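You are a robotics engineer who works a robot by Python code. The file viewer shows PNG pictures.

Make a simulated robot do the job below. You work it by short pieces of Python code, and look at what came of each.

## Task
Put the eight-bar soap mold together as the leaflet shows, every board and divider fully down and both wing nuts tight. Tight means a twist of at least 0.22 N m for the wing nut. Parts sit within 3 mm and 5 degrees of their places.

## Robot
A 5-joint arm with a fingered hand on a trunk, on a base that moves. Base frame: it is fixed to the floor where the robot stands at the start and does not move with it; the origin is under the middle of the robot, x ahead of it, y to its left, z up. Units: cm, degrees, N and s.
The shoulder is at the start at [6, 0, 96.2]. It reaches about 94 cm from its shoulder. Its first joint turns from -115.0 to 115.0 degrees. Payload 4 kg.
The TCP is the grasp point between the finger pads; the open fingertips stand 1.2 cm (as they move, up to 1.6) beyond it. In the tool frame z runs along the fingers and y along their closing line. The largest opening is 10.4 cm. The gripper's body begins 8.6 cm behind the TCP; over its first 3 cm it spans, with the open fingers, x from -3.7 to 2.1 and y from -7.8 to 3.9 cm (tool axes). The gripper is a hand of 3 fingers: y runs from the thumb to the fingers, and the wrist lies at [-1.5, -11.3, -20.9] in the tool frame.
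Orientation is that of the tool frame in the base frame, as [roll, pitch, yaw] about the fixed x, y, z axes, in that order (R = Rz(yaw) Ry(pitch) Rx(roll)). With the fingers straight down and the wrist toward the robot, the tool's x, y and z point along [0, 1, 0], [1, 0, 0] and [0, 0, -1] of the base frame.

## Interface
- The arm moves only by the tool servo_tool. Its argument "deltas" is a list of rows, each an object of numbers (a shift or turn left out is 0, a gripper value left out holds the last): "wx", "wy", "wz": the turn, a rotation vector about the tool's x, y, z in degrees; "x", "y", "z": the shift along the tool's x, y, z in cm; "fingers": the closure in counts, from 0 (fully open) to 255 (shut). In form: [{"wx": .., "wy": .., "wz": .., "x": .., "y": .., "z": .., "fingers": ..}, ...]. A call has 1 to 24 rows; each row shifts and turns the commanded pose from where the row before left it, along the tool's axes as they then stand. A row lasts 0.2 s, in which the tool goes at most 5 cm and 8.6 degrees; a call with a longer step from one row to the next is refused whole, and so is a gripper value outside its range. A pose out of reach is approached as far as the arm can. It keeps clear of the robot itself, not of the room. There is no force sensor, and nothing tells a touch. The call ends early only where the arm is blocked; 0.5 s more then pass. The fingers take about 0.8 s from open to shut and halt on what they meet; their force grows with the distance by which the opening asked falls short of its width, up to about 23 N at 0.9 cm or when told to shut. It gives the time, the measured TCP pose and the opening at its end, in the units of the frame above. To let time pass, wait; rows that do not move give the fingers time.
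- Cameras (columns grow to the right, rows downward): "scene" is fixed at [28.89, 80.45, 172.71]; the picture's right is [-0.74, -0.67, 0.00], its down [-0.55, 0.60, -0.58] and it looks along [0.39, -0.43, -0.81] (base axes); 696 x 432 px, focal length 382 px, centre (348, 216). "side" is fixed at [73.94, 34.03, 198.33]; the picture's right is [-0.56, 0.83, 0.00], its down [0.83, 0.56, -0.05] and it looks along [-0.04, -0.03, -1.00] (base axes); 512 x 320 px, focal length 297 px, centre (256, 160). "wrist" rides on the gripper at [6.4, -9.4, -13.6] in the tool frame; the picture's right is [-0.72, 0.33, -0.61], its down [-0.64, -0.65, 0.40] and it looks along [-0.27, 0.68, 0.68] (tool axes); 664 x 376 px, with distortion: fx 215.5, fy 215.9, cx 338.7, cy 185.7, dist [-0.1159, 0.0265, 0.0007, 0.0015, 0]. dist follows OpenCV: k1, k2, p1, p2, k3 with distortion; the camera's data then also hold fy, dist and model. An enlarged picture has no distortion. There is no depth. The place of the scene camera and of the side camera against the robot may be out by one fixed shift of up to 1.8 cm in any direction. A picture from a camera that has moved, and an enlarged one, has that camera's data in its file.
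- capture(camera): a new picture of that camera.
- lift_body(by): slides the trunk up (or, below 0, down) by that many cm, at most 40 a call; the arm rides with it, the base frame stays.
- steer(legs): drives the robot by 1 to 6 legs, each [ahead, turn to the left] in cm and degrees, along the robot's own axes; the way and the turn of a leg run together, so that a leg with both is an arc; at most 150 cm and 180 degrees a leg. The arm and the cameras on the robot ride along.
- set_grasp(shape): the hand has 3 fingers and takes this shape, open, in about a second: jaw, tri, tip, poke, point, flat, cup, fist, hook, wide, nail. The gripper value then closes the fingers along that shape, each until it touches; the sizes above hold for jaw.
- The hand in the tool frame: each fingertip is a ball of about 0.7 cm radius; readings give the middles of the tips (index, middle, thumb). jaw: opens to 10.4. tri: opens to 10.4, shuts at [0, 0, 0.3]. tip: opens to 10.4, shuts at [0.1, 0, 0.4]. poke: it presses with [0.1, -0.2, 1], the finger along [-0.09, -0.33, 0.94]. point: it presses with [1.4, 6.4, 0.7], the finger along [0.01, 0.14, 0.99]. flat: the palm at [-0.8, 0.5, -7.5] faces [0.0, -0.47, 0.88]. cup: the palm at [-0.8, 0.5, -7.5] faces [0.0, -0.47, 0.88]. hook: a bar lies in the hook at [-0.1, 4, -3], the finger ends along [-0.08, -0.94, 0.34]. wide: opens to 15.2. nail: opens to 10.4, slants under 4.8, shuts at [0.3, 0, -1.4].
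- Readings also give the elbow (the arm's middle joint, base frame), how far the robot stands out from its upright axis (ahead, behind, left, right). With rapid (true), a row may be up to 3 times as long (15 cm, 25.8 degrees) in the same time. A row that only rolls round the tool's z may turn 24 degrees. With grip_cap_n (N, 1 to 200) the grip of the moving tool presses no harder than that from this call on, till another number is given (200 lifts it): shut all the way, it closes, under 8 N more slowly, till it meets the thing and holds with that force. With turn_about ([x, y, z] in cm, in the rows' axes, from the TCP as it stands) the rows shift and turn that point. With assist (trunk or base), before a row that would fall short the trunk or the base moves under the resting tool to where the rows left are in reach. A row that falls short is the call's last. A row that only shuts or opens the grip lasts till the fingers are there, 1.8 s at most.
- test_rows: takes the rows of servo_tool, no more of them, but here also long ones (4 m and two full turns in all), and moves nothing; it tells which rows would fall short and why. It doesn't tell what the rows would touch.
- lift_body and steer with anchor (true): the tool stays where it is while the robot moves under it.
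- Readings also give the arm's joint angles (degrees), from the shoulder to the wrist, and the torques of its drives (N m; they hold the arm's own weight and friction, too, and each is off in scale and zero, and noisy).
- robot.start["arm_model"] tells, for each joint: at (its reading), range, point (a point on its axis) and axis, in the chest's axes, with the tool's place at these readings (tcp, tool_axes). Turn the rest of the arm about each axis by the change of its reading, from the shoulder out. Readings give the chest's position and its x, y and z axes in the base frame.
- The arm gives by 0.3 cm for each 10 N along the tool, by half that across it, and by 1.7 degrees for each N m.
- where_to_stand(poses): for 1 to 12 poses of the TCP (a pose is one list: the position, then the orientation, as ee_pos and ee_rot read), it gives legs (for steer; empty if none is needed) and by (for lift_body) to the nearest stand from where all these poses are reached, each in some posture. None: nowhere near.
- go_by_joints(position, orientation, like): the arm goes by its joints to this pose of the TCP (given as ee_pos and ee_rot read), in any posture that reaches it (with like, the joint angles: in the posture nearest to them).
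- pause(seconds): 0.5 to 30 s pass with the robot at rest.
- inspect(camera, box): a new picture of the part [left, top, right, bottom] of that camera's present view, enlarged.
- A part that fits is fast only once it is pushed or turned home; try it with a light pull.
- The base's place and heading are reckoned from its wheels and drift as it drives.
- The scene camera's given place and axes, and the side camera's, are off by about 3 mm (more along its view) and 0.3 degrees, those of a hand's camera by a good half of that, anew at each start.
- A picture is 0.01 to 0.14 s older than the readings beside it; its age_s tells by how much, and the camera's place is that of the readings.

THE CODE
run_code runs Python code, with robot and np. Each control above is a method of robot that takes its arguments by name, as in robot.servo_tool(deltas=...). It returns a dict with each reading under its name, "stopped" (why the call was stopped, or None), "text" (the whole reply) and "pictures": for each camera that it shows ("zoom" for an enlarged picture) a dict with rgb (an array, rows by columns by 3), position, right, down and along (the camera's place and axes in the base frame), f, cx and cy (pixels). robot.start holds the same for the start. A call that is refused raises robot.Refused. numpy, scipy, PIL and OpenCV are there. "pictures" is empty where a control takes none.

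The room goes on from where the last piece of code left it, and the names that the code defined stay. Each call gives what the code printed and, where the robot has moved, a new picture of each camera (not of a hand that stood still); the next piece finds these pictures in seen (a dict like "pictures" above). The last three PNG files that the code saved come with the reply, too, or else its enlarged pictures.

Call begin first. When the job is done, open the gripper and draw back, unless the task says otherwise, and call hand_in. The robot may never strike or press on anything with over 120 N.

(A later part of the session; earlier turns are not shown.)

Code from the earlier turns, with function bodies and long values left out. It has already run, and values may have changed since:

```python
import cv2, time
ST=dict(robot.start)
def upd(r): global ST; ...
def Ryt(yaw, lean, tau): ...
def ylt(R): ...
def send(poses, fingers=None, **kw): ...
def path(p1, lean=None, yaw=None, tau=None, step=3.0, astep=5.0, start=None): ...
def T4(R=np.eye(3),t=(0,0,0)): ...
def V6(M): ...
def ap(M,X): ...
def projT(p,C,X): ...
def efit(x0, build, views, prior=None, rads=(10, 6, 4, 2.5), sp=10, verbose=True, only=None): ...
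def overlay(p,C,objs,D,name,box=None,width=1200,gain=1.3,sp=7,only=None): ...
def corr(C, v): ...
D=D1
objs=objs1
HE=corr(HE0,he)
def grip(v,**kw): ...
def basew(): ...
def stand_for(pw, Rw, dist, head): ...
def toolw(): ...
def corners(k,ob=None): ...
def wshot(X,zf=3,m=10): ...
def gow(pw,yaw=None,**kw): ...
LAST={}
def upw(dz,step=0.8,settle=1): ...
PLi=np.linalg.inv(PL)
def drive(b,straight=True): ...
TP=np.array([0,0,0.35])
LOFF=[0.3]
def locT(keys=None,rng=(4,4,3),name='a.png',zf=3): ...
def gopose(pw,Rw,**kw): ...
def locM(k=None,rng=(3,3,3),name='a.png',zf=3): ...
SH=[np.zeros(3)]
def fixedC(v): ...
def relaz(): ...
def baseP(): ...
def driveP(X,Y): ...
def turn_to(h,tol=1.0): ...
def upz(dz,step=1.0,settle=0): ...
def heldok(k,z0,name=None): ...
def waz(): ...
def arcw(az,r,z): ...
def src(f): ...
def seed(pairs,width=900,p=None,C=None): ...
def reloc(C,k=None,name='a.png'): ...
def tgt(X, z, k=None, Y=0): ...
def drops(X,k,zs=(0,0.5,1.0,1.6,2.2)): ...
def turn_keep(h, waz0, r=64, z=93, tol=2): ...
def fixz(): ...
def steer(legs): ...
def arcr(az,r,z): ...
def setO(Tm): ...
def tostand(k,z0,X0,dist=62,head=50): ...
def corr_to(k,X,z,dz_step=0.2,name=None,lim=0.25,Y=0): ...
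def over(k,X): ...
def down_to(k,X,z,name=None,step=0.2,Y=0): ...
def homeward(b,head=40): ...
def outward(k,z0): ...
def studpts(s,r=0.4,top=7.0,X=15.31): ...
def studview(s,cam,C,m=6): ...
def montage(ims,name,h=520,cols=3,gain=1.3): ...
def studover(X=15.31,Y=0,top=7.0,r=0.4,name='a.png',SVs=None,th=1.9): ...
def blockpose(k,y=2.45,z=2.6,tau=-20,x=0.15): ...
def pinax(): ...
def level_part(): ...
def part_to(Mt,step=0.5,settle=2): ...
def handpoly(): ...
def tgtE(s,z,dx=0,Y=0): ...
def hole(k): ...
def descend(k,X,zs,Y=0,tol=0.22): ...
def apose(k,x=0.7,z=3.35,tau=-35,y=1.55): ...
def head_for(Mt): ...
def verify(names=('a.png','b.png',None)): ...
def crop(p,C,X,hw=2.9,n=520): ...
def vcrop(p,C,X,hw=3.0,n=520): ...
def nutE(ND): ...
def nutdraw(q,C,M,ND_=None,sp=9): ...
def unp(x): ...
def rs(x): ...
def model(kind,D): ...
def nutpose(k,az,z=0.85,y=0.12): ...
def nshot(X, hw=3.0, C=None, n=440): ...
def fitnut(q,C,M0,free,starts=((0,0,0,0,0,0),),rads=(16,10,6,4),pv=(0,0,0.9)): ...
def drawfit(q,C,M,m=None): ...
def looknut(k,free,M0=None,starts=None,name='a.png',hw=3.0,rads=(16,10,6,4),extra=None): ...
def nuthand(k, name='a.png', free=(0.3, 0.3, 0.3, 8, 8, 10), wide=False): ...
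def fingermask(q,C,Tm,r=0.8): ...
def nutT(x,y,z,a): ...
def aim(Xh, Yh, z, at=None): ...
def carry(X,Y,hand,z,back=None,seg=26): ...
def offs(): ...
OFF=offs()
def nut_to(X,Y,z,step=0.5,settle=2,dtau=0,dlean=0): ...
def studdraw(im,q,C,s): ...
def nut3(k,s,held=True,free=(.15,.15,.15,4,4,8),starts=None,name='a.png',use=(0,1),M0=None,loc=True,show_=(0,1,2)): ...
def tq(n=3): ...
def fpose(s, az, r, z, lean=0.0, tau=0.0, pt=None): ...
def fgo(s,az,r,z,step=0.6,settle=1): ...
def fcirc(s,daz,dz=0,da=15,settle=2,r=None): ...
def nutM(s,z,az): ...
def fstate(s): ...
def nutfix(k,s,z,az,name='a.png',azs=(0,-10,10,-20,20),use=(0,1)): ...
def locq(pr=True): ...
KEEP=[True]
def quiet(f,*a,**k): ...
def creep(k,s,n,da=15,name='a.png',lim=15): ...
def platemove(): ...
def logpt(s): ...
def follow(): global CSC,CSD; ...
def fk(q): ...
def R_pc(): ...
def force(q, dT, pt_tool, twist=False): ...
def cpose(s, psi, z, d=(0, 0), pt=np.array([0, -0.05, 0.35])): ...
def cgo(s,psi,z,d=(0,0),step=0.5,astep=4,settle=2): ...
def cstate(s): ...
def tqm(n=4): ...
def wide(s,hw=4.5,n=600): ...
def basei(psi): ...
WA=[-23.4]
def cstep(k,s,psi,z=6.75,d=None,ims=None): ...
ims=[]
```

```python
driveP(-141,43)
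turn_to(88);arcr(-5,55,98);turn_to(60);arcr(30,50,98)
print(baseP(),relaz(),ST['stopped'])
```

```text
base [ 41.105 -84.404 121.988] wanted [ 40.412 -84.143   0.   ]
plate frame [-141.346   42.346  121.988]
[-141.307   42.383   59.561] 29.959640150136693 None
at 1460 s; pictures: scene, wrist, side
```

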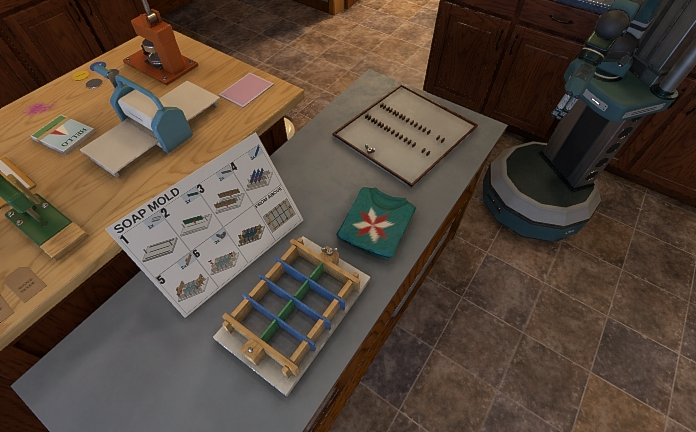

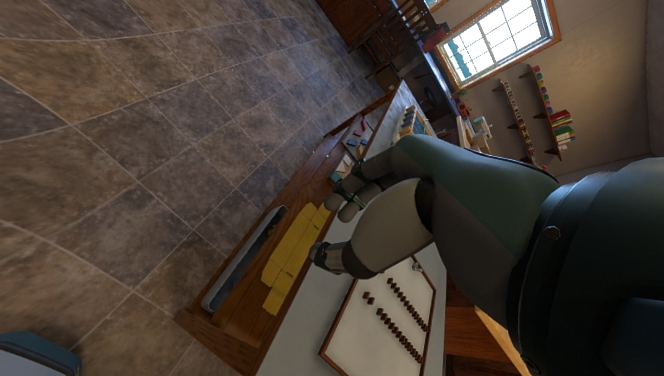

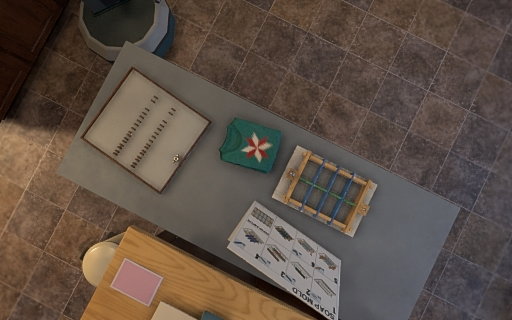

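```python
for az in (82,86,90):
    b=stand_for(*nutpose('n1',az),65,90);print(az,b,ap(PLi,np.r_[b[:2],0][None]))
driveP(-140,20)
upd(robot.capture(camera='wrist'));print(baseP(),relaz())
```

```text
82 [ 78.773 -77.186  90.   ] [[-138.952    4.067  -78.682]]
86 [ 84.076 -77.637  90.   ] [[-140.071   -1.136  -78.682]]
90 [ 89.397 -77.718  90.   ] [[-140.825   -6.404  -78.682]]
base [ 63.615 -80.418  10.15 ] wanted [ 63.101 -80.241   0.   ]
plate frame [-140.241   19.512   10.15 ]
[-140.241   19.512   10.15 ] 29.95973298352976
at 1465 s; pictures: scene, wrist, side
```

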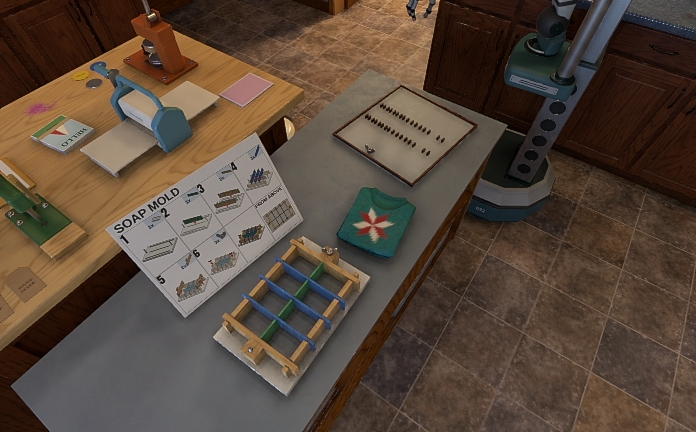

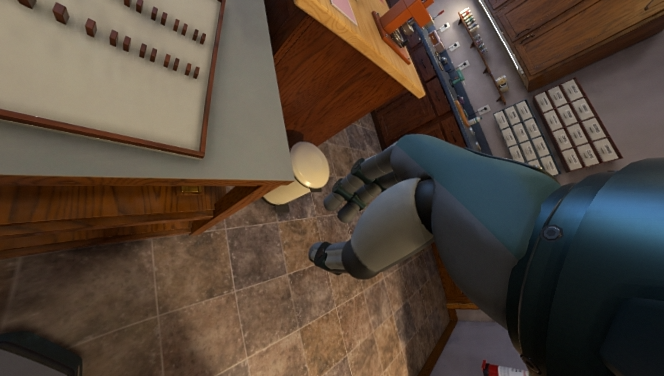

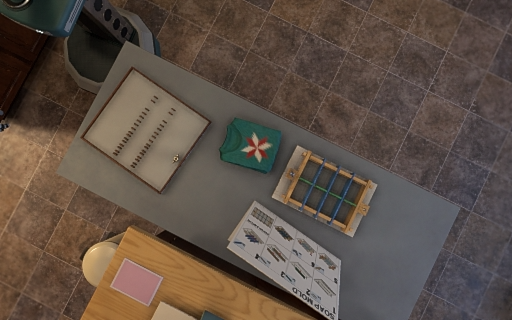

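```python
def floorpt(C,p,u,v,z=0):
    d=C[:3,:3]@np.array([(u-p['cx'])/p['f'],(v-p['cy'])/p['f'],1]);t=(z-C[2,3])/d[2];return C[:3,3]+t*d
A,B=fixedC(SH[0])
for u,v in [(425,92),(500,124),(600,168),(690,212)]: print(ap(PLi,floorpt(A,seen['scene'],u,v)[None])[0])
for u,v in [(62,36),(2,118)]: print(ap(PLi,floorpt(B,seen['side'],u,v)[None])[0])
print(ST['stands out'])
```

```text
[-199.917  -52.465  -78.682]
[-197.848    4.977  -78.682]
[-194.358   70.186  -78.683]
[-188.26   120.054  -78.683]
[-187.119   19.421  -78.682]
[-196.863  -47.927  -78.682]
[56.2, 28.6, 32.6, 32.6]
at 1465 s; pictures: none, as the robot has not moved
```

```python
driveP(-140.6,-5.5)
turn_to(45);arcr(20,52,98);turn_to(68);arcr(0,60,96);turn_to(89)
locT(['tray']);print(baseP(),relaz())
```

```text
base [ 87.733 -77.853   6.66 ] wanted [ 88.472 -77.609   0.   ]
plate frame [-140.748   -4.737    6.66 ]
coarse 0.757 (array([ 0.5, -1.9,  0. ]), np.float64(-1.0))
coarse 0.806 (array([-0. , -0.2,  0. ]), np.float64(0.0))
cam 627 0.15 tool [ 87.212 -10.604  96.224] [99.62   0.442 -7.587] was [ 87.863 -11.862  96.46 ] [99.104 -1.154 -7.335] base [ 87.706 -76.602  90.383]
[-139.504   -4.868   90.383] 0.05027056326065349
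at 1478 s; pictures: scene, wrist, side, a.png
```

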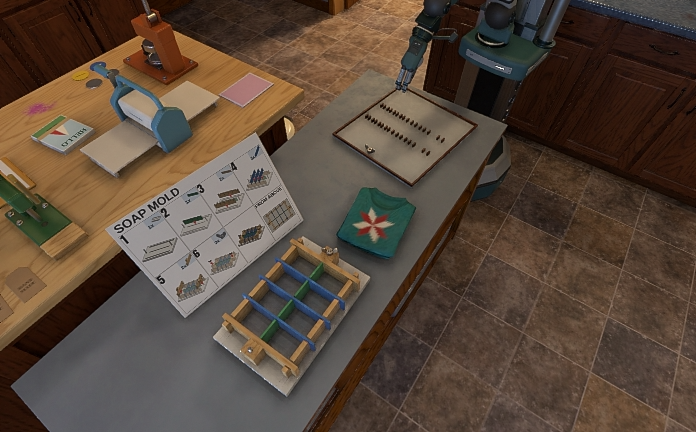

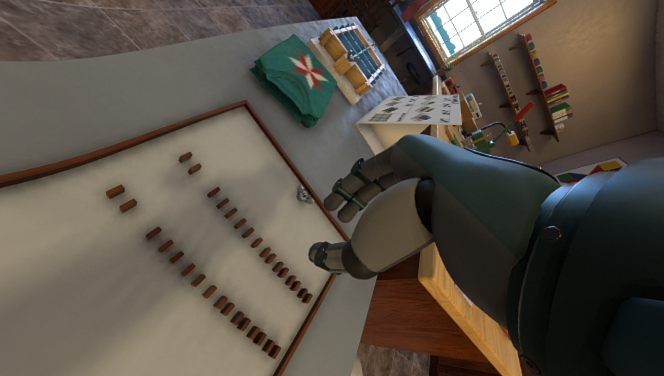

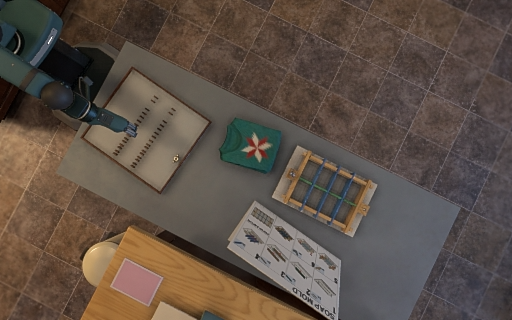

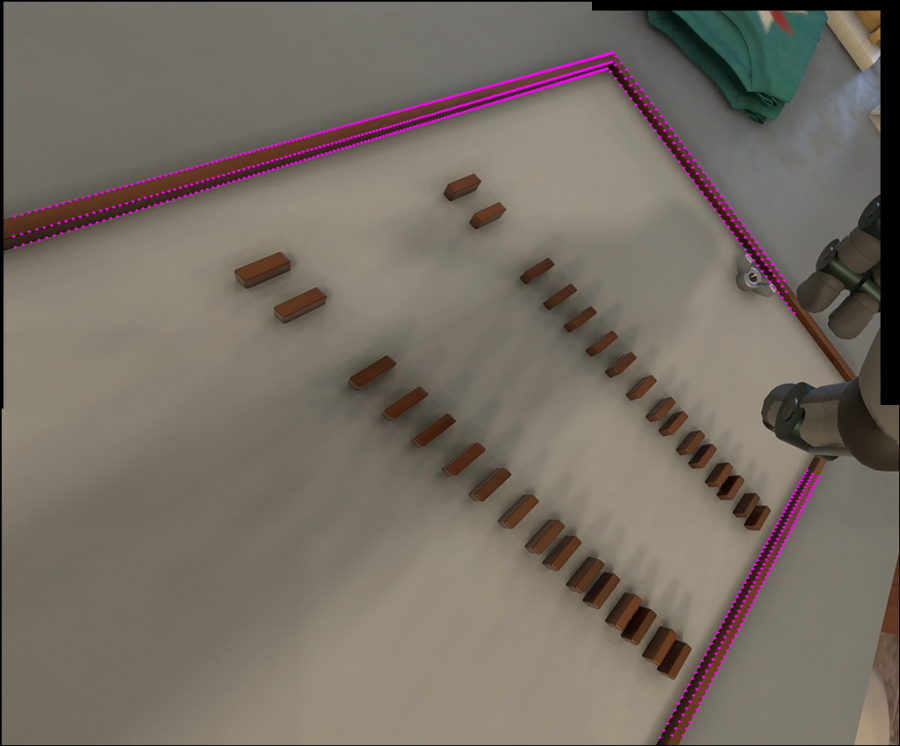

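```python
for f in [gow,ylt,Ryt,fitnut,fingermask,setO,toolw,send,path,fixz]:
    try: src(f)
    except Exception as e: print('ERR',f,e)
print(TP,LOFF,{k:v for k,v in D.items() if k.startswith('t') or k.startswith('n')})
pw,Rw=nutpose('n1',89,z=6.5,y=0.5);print(pw,ylt(Rw));gopose(pw,Rw,step=1.5)
locT(['tray'],rng=None,name='b.png');OFF[:]=offs();print(OFF)
looknut('n1',(.4,.4,.03,.3,.3,8))
```

```text
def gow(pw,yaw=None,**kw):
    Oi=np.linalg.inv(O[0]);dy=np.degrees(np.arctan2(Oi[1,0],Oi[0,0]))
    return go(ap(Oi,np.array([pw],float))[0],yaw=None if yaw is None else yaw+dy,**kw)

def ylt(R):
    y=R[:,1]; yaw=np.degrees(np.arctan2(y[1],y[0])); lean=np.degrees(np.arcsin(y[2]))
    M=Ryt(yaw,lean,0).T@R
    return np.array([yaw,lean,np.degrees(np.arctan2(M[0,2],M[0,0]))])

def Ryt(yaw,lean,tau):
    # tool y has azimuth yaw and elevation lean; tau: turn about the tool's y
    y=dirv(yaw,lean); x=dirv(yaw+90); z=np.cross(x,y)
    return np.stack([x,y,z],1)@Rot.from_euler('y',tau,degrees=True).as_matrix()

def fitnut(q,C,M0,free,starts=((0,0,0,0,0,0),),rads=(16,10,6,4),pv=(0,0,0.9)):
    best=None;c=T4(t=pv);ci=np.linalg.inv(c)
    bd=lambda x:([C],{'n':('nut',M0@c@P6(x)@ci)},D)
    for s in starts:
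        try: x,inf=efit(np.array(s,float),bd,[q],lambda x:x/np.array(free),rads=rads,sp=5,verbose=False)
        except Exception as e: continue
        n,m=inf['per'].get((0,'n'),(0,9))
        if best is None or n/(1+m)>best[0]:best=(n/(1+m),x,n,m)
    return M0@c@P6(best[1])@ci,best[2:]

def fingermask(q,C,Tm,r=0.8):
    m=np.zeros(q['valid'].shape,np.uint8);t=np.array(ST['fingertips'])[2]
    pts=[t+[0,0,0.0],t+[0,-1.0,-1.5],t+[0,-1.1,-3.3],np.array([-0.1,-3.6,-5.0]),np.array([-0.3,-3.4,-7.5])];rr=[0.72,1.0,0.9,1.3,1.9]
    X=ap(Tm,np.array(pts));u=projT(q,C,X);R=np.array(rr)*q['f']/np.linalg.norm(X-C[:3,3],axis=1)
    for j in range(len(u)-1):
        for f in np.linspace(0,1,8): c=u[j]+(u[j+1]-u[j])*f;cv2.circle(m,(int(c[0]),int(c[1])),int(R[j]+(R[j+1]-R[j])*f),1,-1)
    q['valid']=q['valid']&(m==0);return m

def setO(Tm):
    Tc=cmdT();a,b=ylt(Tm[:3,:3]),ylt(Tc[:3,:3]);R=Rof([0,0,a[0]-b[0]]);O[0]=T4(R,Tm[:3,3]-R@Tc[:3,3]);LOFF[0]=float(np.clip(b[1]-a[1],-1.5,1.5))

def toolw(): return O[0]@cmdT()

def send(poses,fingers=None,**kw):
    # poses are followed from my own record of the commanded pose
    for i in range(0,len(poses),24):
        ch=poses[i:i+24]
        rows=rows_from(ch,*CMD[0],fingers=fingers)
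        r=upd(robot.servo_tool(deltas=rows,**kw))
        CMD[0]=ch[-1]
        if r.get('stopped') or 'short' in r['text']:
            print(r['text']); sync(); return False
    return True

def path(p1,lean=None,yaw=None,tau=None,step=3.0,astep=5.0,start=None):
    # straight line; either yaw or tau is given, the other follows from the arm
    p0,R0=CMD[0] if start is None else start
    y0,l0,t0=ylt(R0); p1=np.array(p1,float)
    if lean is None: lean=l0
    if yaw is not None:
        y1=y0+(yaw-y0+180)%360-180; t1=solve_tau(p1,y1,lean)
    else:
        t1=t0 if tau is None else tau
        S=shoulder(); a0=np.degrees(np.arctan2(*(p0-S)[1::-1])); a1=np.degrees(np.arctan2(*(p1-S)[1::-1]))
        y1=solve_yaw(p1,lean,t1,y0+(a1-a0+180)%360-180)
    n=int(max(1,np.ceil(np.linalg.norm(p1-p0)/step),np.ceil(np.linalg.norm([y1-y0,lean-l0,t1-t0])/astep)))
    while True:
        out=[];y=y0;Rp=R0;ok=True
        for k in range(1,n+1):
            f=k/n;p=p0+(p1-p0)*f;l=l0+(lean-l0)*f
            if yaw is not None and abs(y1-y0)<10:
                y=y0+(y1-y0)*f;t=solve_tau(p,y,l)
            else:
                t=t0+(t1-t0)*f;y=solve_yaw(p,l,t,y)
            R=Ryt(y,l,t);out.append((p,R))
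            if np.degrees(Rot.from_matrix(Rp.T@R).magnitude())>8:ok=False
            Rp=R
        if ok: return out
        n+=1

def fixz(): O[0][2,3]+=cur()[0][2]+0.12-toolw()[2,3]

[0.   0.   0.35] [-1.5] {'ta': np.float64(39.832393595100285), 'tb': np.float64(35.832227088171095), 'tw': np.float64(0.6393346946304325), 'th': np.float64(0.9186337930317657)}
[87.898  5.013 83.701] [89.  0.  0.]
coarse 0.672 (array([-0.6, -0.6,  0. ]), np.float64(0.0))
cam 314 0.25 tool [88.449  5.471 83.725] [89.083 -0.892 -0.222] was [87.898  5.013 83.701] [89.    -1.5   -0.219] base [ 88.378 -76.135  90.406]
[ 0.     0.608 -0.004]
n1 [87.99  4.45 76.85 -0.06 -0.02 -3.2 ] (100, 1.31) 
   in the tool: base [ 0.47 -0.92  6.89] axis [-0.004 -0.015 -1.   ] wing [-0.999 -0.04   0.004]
at 1481 s; pictures: scene, wrist, side, b.png, a.png
```

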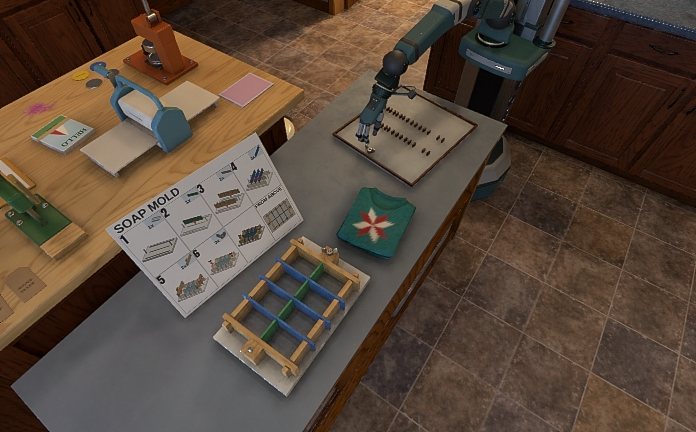

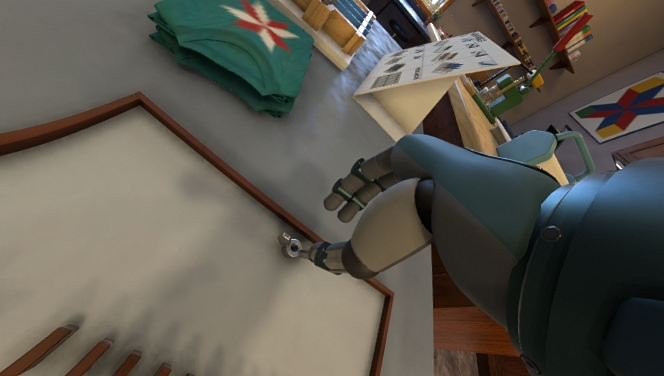

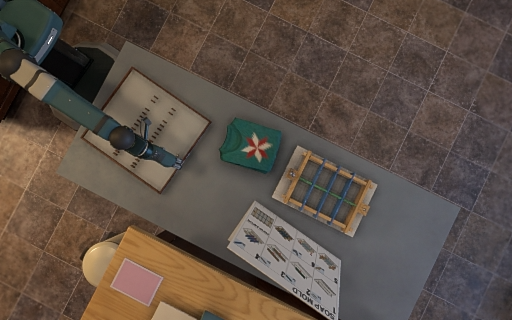

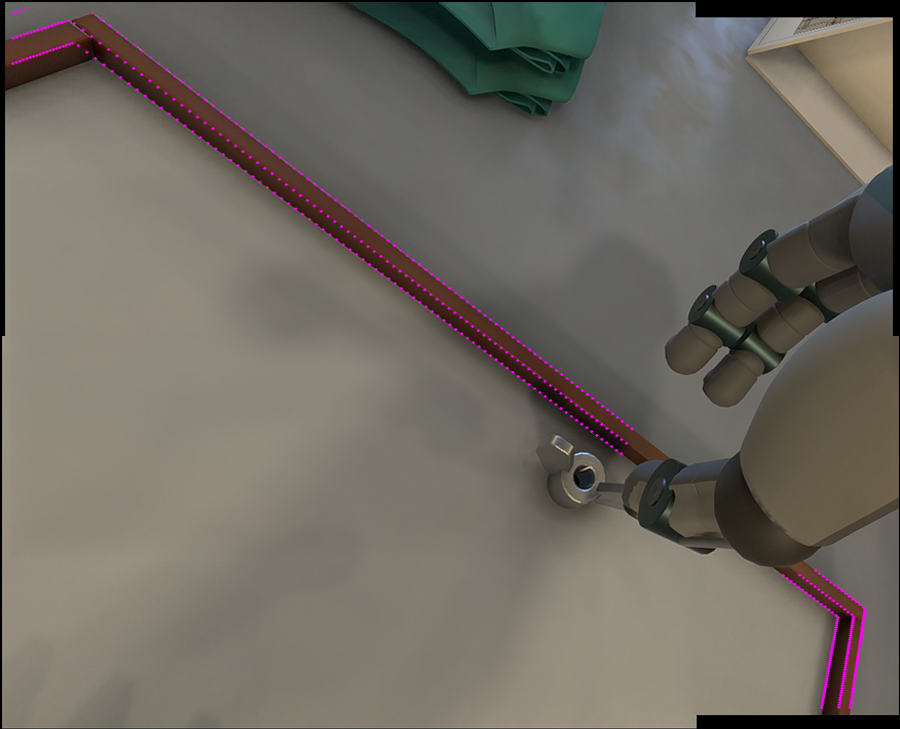

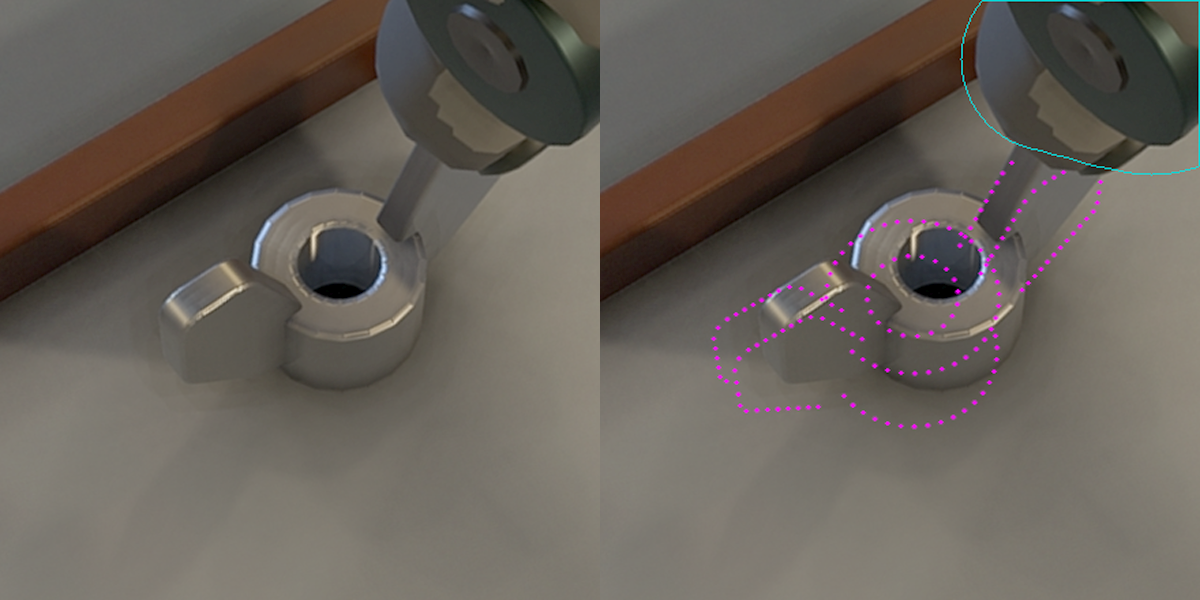

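```python
st=[(a,b,0,0,0,r) for a in(0,.3,.6,.9) for b in(-.2,.1,.4) for r in (3,)]
looknut('n1',(.8,.8,.03,.3,.3,8),starts=st,name='b.png')
def rimgap(k='n1'):
    v=ap(np.linalg.inv(objs['tray'][1]),objs[k][1][None,:3,3])[0];return D['ta']/2-D['tw']-v[0],v
print(rimgap())
pw,Rw=nutpose('n1',89,z=3.4,y=-0.6);print(pw,ylt(Rw));gopose(pw,Rw,step=0.8,settle=2)
locT(['tray'],rng=None,name='c.png');OFF[:]=offs();print(OFF)
st=[(a,b,0,0,0,0) for a in(-.6,-.3,0,.3,.6) for b in(-.3,0,.3)]
looknut('n1',(.8,.8,.03,.3,.3,8),starts=st);print(rimgap())
```

```text
n1 [88.47  4.6  76.84 -0.02  0.11  2.  ] (198, 0.86) 
   in the tool: base [-0.01 -0.76  6.89] axis [-0.006 -0.015 -1.   ] wing [-0.999  0.051  0.005]
(np.float64(2.1749731100436875), array([17.102, -2.935, -0.007]))
[88.458  4.003 80.593] [89.  0.  0.]
coarse 0.682 (array([-0. , -0.4,  0. ]), np.float64(0.0))
cam 321 0.47 tool [88.451  4.231 80.713] [89.33  -0.196  0.025] was [88.458  4.003 80.593] [89.    -0.608 -0.182] base [ 88.833 -75.906  90.736]
[-0.     0.413  0.207]
n1 [88.55  4.63 76.83 -0.03  0.24  2.09] (195, 0.98) 
   in the tool: base [-0.1   0.41  3.88] axis [-0.004 -0.003 -1.   ] wing [-0.999  0.048  0.004]
(np.float64(2.149403757283025), array([17.127, -3.019, -0.02 ]))
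at 1483 s; pictures: scene, wrist, side, b.png, c.png, a.png
```

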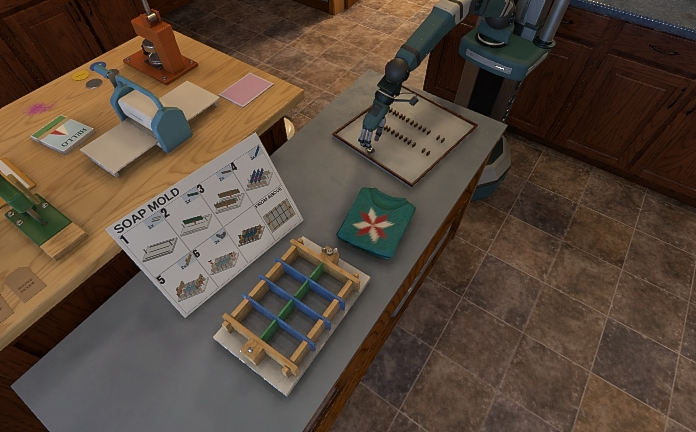

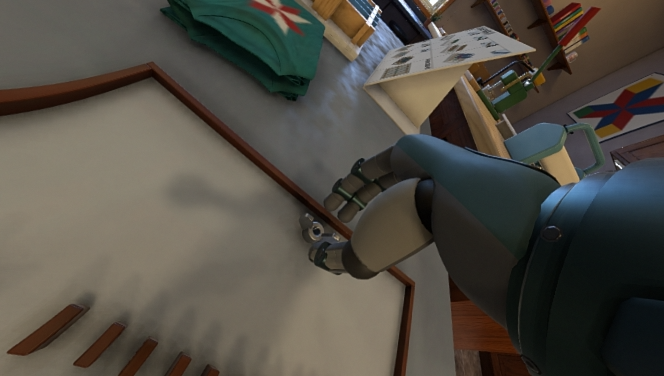

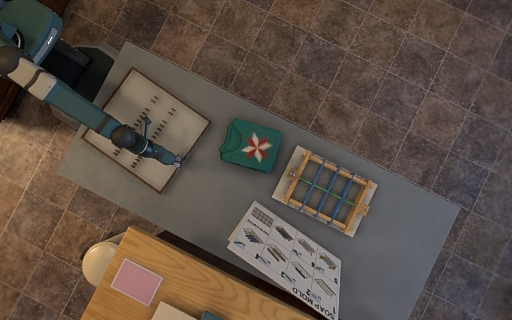

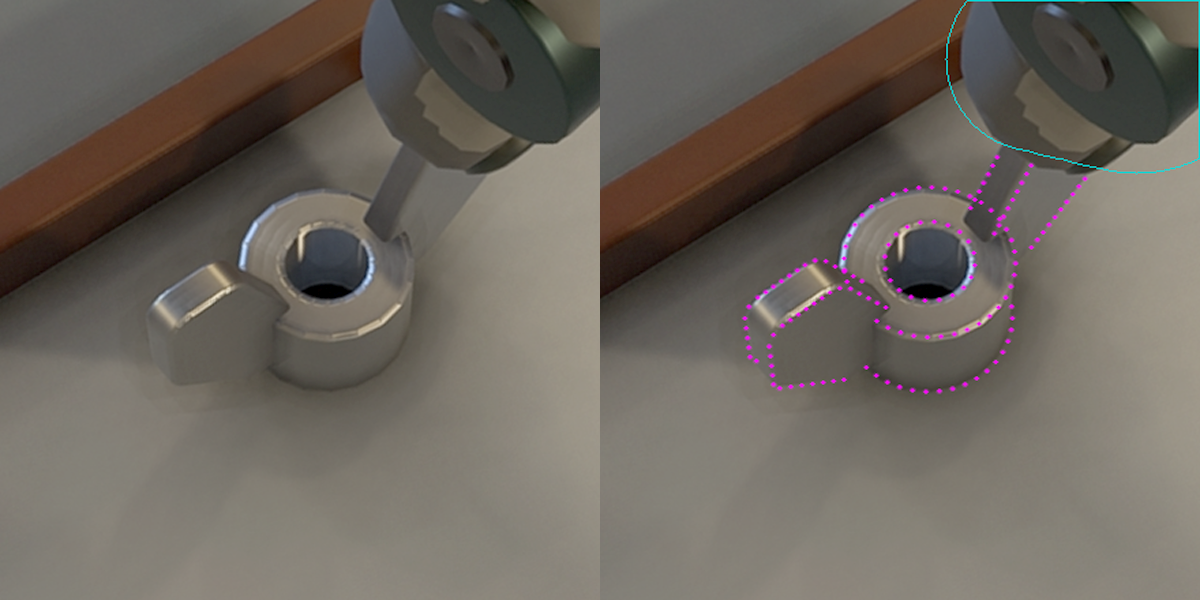

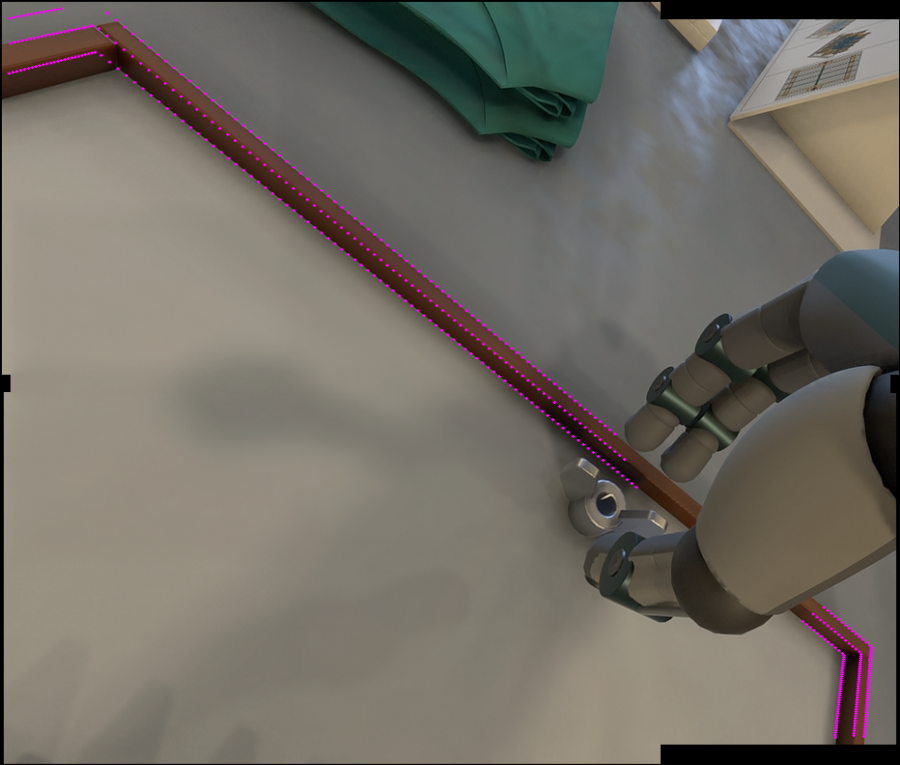

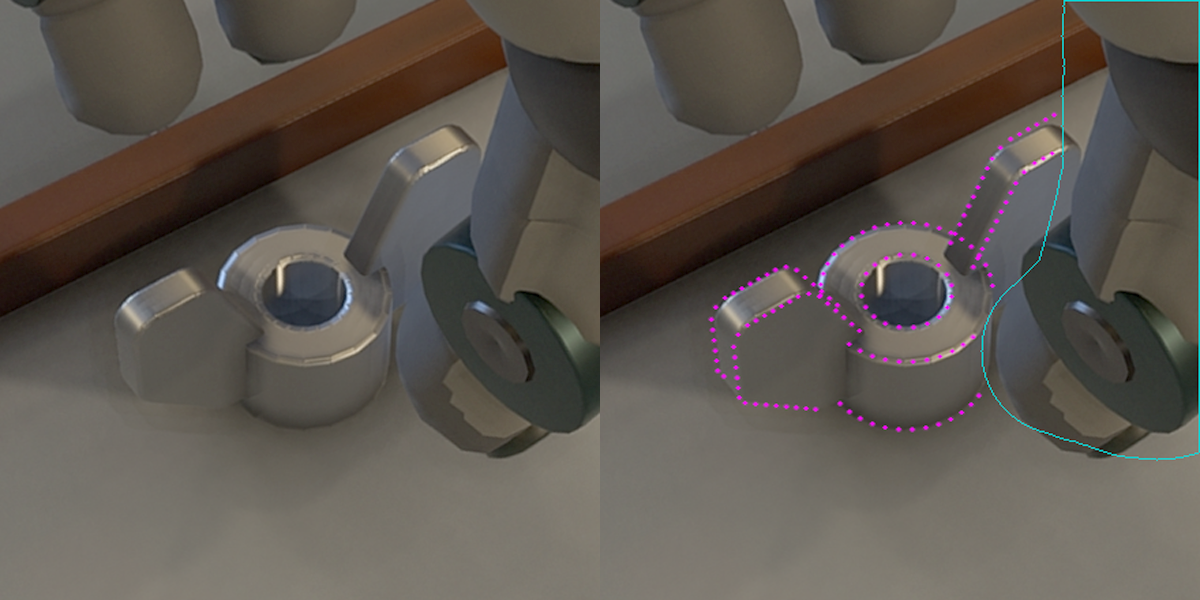

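```python
def locT2(name='c.png',dxs=(-1.2,-.8,-.4,0,.4,.8),dzs=(0,.25),new=True):
    ob={'tray':objs['tray']}
    p=wshot(corners('tray'),3) if new else LAST['p']
    T=toolw();y,l,t=ylt(T[:3,:3]);T[:3,:3]=Ryt(y,l+OFF[1],t+OFF[2]);C0=T@HE;res=[]
    for dx in dxs:
        for dz in dzs:
            C=T4(t=(dx,0,dz))@C0
            try: x,inf=efit(np.zeros(6),lambda x:([corr(C,x)],ob,D),[p],lambda x:x/1.0,rads=(8,5,3,2.5),verbose=False)
            except Exception as e: continue
            n=sum(v[0] for v in inf['per'].values());m=sum(v[0]*v[1] for v in inf['per'].values())/max(n,1);res.append((n/(1+m),n,m,corr(C,x)))
    res.sort(key=lambda r:-r[0])
    for r in res[:3]: print(r[1],round(r[2],2),(r[3]@np.linalg.inv(HE))[:3,3],ylt((r[3]@np.linalg.inv(HE))[:3,:3]))
    C=res[0][3];Tm=C@np.linalg.inv(HE);setO(Tm);LAST.update(p=p,C=C,Tm=Tm);OFF[:]=offs()
    if name: overlay(p,C,ob,D,name,width=900)
locT2()
st=[(a,b,0,0,0,0) for a in(-.9,-.6,-.3,0) for b in(-.3,0,.3)]
M=objs['n1'][1].copy();M[2,3]=76.85
looknut('n1',(.8,.8,.03,.3,.3,8),starts=st,M0=M);print(rimgap(),OFF)
```

```text
361 0.28 [88.105  3.95  81.011] [89.379  0.451  0.111]
361 0.28 [88.109  3.951 81.011] [89.386  0.435  0.119]
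331 0.22 [88.83   3.973 81.025] [89.534  0.026  0.32 ]
n1 [88.31  4.54 76.85 -0.05  0.28  2.03] (200, 0.75) 
   in the tool: base [-0.21  0.56  4.16] axis [-0.003  0.009 -1.   ] wing [-0.999  0.046  0.003]
(np.float64(2.2382159928976932), array([17.039, -2.782,  0.001])) [0.    1.059 0.292]
at 1483 s; pictures: c.png, a.png
```

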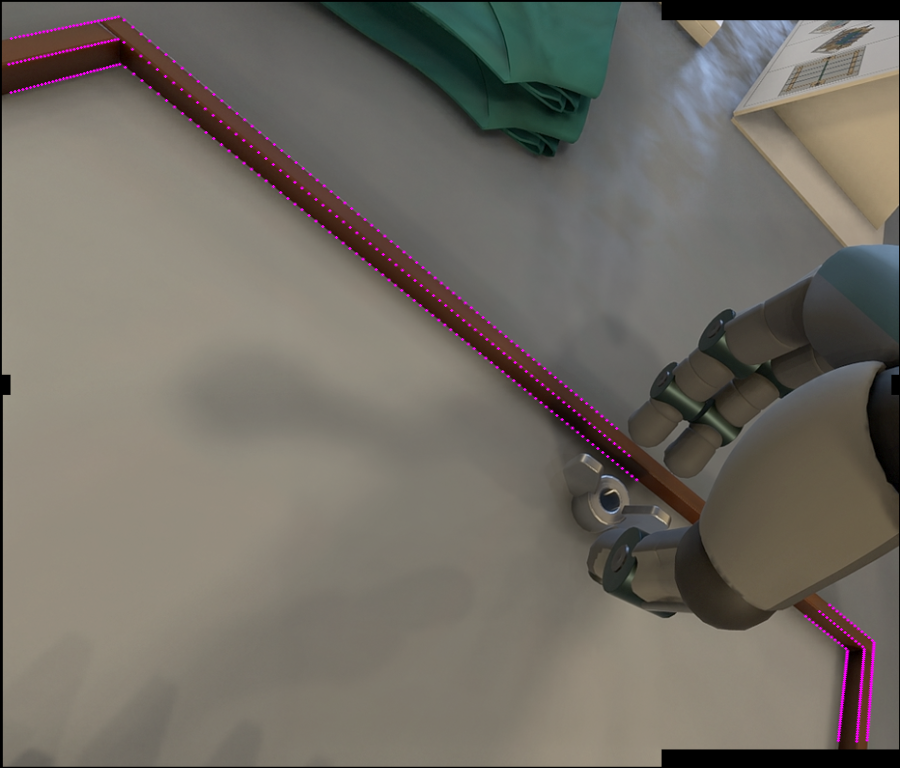

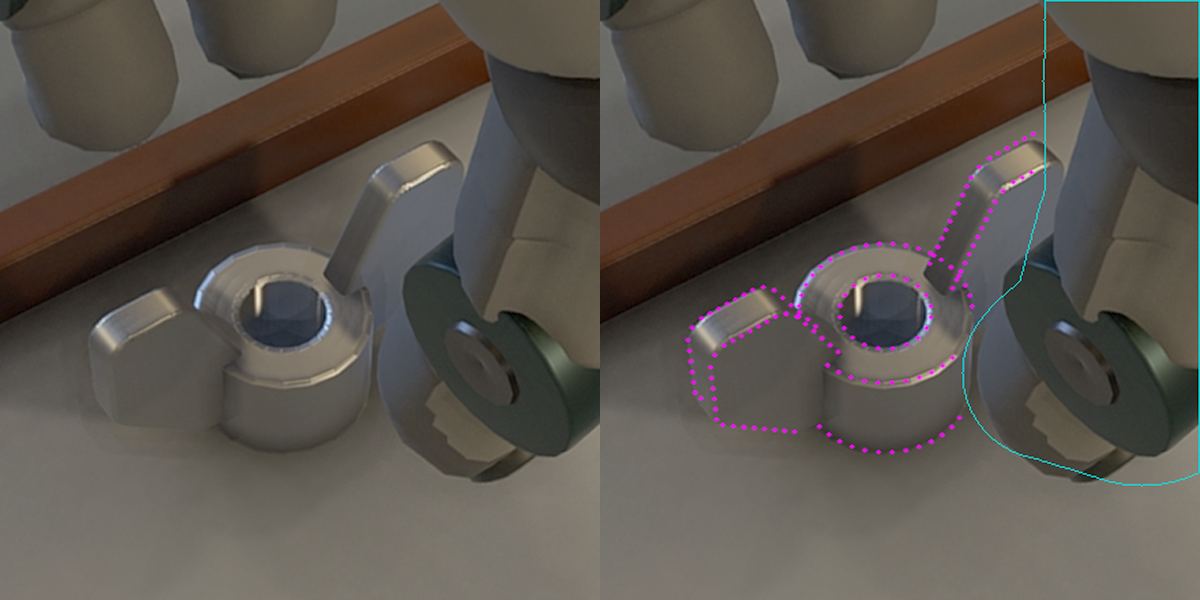

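```python
print(ST['ee_pos'],toolw()[:3,3])
pw,Rw=nutpose('n1',89.5,z=1.85,y=-0.70);gopose(pw+[0.05,0,0],Rw,step=0.5,settle=2)
print(ST['ee_pos'],toolw()[:3,3])
locT2(dxs=(-.3,0,.3),dzs=(0,))
st=[(a,b,0,0,0,0) for a in(-.2,0,.2) for b in(-.2,0,.2)]
M=objs['n1'][1].copy();M[2,3]=76.85
def ex(im,q,Cq):
    for t in ap(LAST['Tm'],np.array(ST['fingertips'])):
        u=projT(q,Cq,t[None])[0];cv2.circle(im,(int(u[0]*im.shape[0]/q['rgb'].shape[0]),int(u[1]*im.shape[0]/q['rgb'].shape[0])),int(0.7*q['f']/np.linalg.norm(t-Cq[:3,3])*im.shape[0]/q['rgb'].shape[0]),(0,255,0),1)
looknut('n1',(.8,.8,.03,.3,.3,8),starts=st,M0=M,extra=ex);print(rimgap(),OFF,ST['fingertips']);T0=tqm(3);print(T0)
```

```text
[83.48, 22.82, 80.92] [88.105  3.95  81.011]
[83.94, 22.76, 78.96] [88.359  3.842 79.051]
335 0.29 [88.375  3.868 79.067] [89.273  0.439 -0.082]
323 0.28 [88.321  3.815 79.123] [89.329  0.508 -0.019]
320 0.33 [88.489  3.9   79.032] [89.409  0.387  0.076]
n1 [88.29  4.54 76.85 -0.07  0.35  2.26] (250, 0.86) 
   in the tool: base [0.1  0.65 2.22] axis [-0.007  0.009 -1.   ] wing [-0.999  0.052  0.008]
(np.float64(2.240539399741195), array([17.036, -2.758,  0.002])) [0.    1.498 0.318] [[0.78, 2.34, 0.39], [-0.92, 2.33, 0.44], [0.06, -2.3, 0.35]]
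[ -0.863 -25.8   -11.047  -0.683   0.077]
at 1485 s; pictures: scene, wrist, side, c.png, a.png
```

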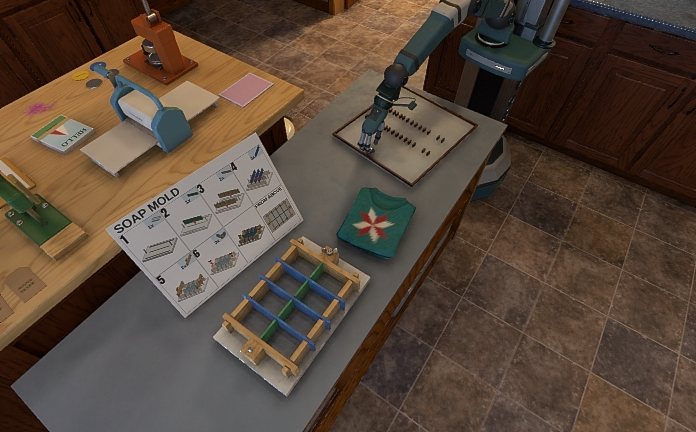

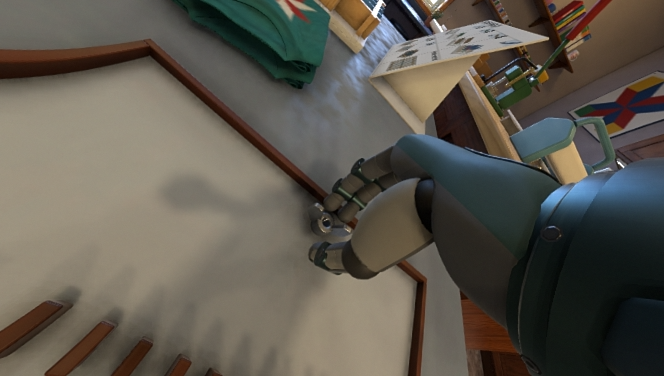

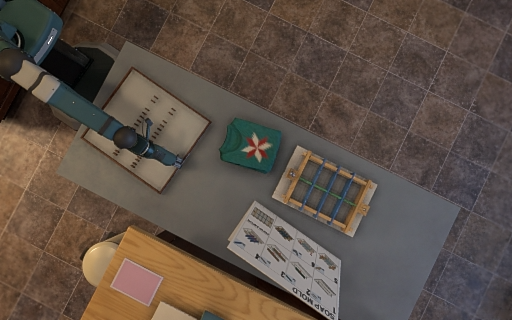

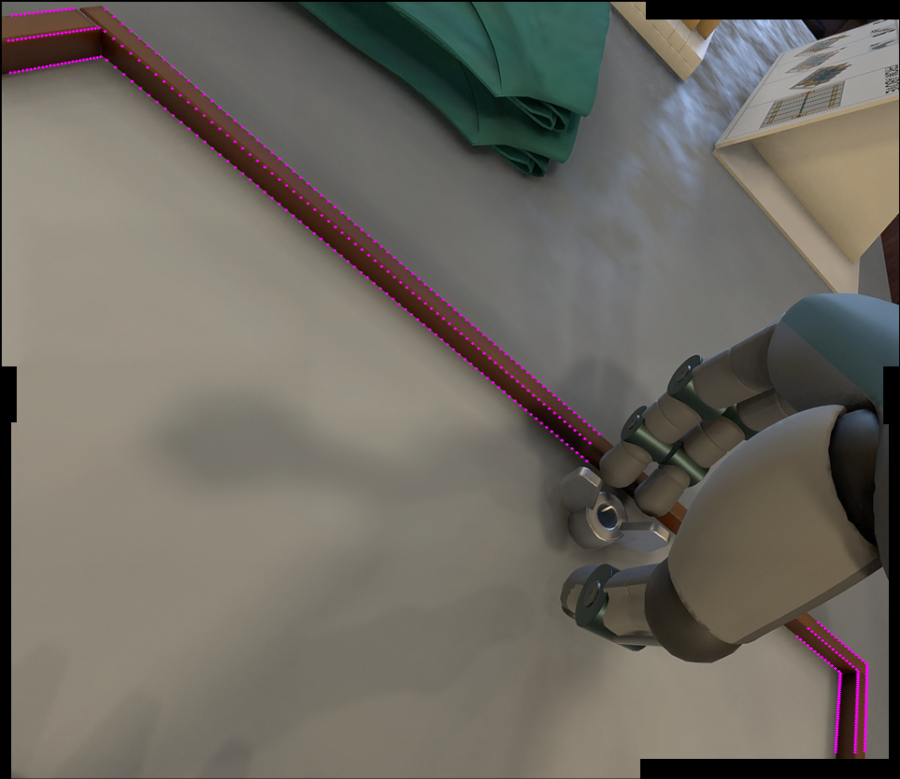

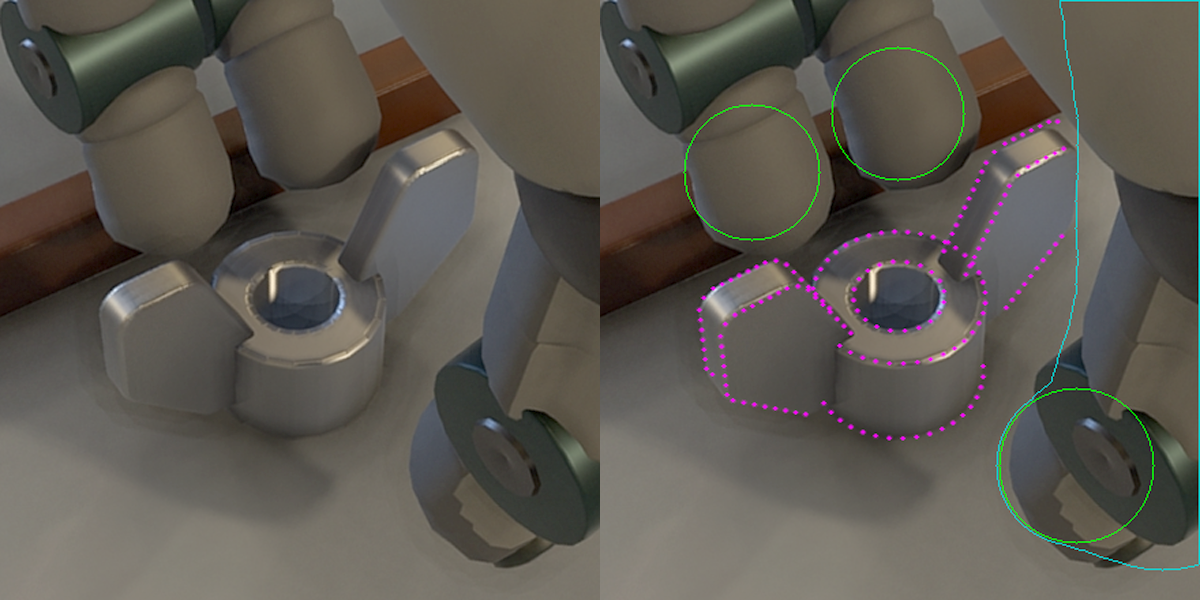

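```python
def dw(dx,dy,dz,step=0.25,settle=2):
    T=toolw();y,l,t=ylt(T[:3,:3]);return gow(T[:3,3]+[dx,dy,dz],yaw=y,step=step,settle=settle)
def chk(name):
    T=toolw();y,l,t=ylt(T[:3,:3]);T[:3,:3]=Ryt(y,l+OFF[1],t+OFF[2]);LAST.update(Tm=T,C=T@HE)
    M=objs['n1'][1].copy();M[2,3]=76.85
    looknut('n1',(.8,.8,.03,2,2,8),starts=[(a,b,0,0,0,0) for a in(-.2,0,.2) for b in(-.5,-.25,0,.2)],M0=M,extra=ex,name=name);print(rimgap()[0],ST['fingertips'],ST['ee_pos'],tqm(3)-T0)
dw(-0.13,-0.18,-0.1);dw(0,-0.02,-0.45);chk('a.png')
dw(0,-0.35,-0.1);chk('b.png')
```

```text
n1 [88.27  4.45 76.85 -0.3   1.07  3.17] (235, 0.84) 
   in the tool: base [-0.01  0.77  1.67] axis [-0.019  0.014 -1.   ] wing [-0.998  0.068  0.02 ]
2.334147641401362 [[0.78, 2.34, 0.39], [-0.92, 2.33, 0.44], [0.06, -2.3, 0.35]] [83.77, 22.59, 78.44] [-0.03   0.19   0.147  0.043 -0.01 ]
n1 [88.28  4.06 76.85 -0.16  1.17  3.93] (227, 0.84) 
   in the tool: base [-0.03  0.73  1.57] axis [-0.02   0.012 -1.   ] wing [-0.996  0.081  0.021]
2.7163061820070062 [[0.78, 2.34, 0.39], [-0.92, 2.33, 0.44], [0.06, -2.3, 0.35]] [83.85, 22.4, 78.39] [-0.077  0.563  0.31   0.013  0.007]
at 1490 s; pictures: scene, wrist, side, a.png, b.png
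```

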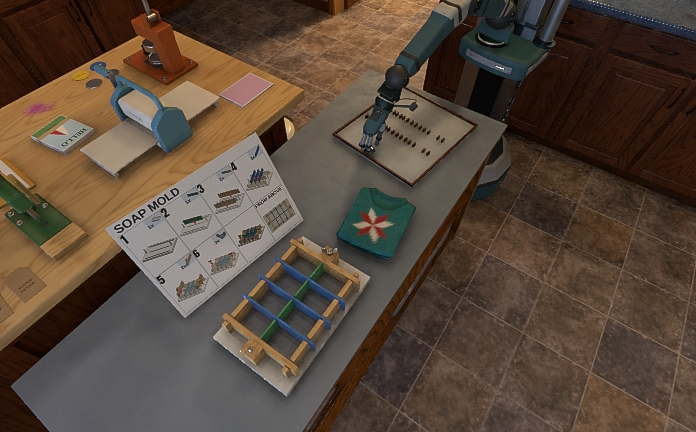

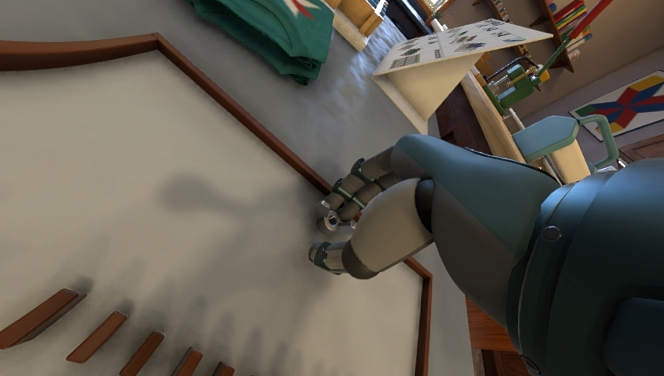

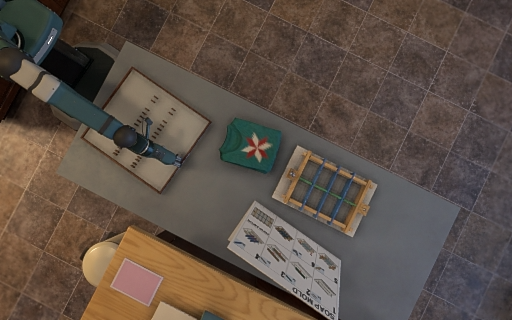

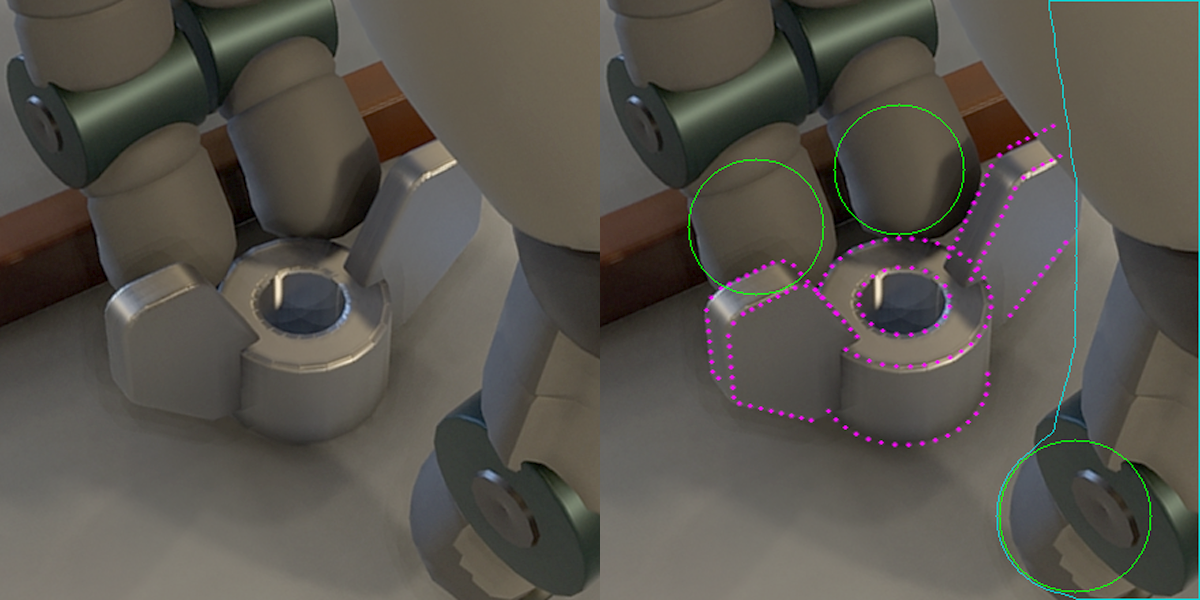

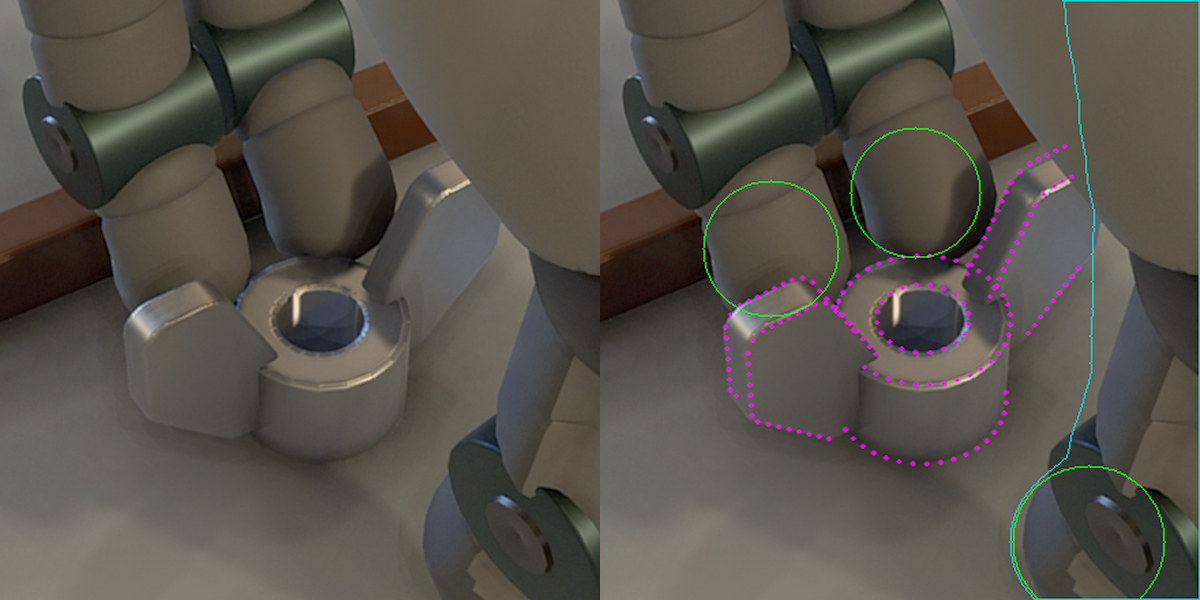

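```python
dw(0,-0.7,0);dw(0,0.25,0);dw(0,0.4,-0.36);chk('a.png')
```

```text
n1 [88.33  3.49 76.86 -0.14  1.    2.66] (219, 0.77) 
   in the tool: base [-0.09  0.21  1.2 ] axis [-0.018  0.011 -1.   ] wing [-0.998  0.059  0.018]
3.293613177937564 [[0.78, 2.34, 0.39], [-0.92, 2.33, 0.44], [0.06, -2.3, 0.35]] [83.89, 22.2, 78.0] [-0.007  0.113  0.253  0.017  0.003]
at 1494 s; pictures: scene, wrist, side, a.png
```

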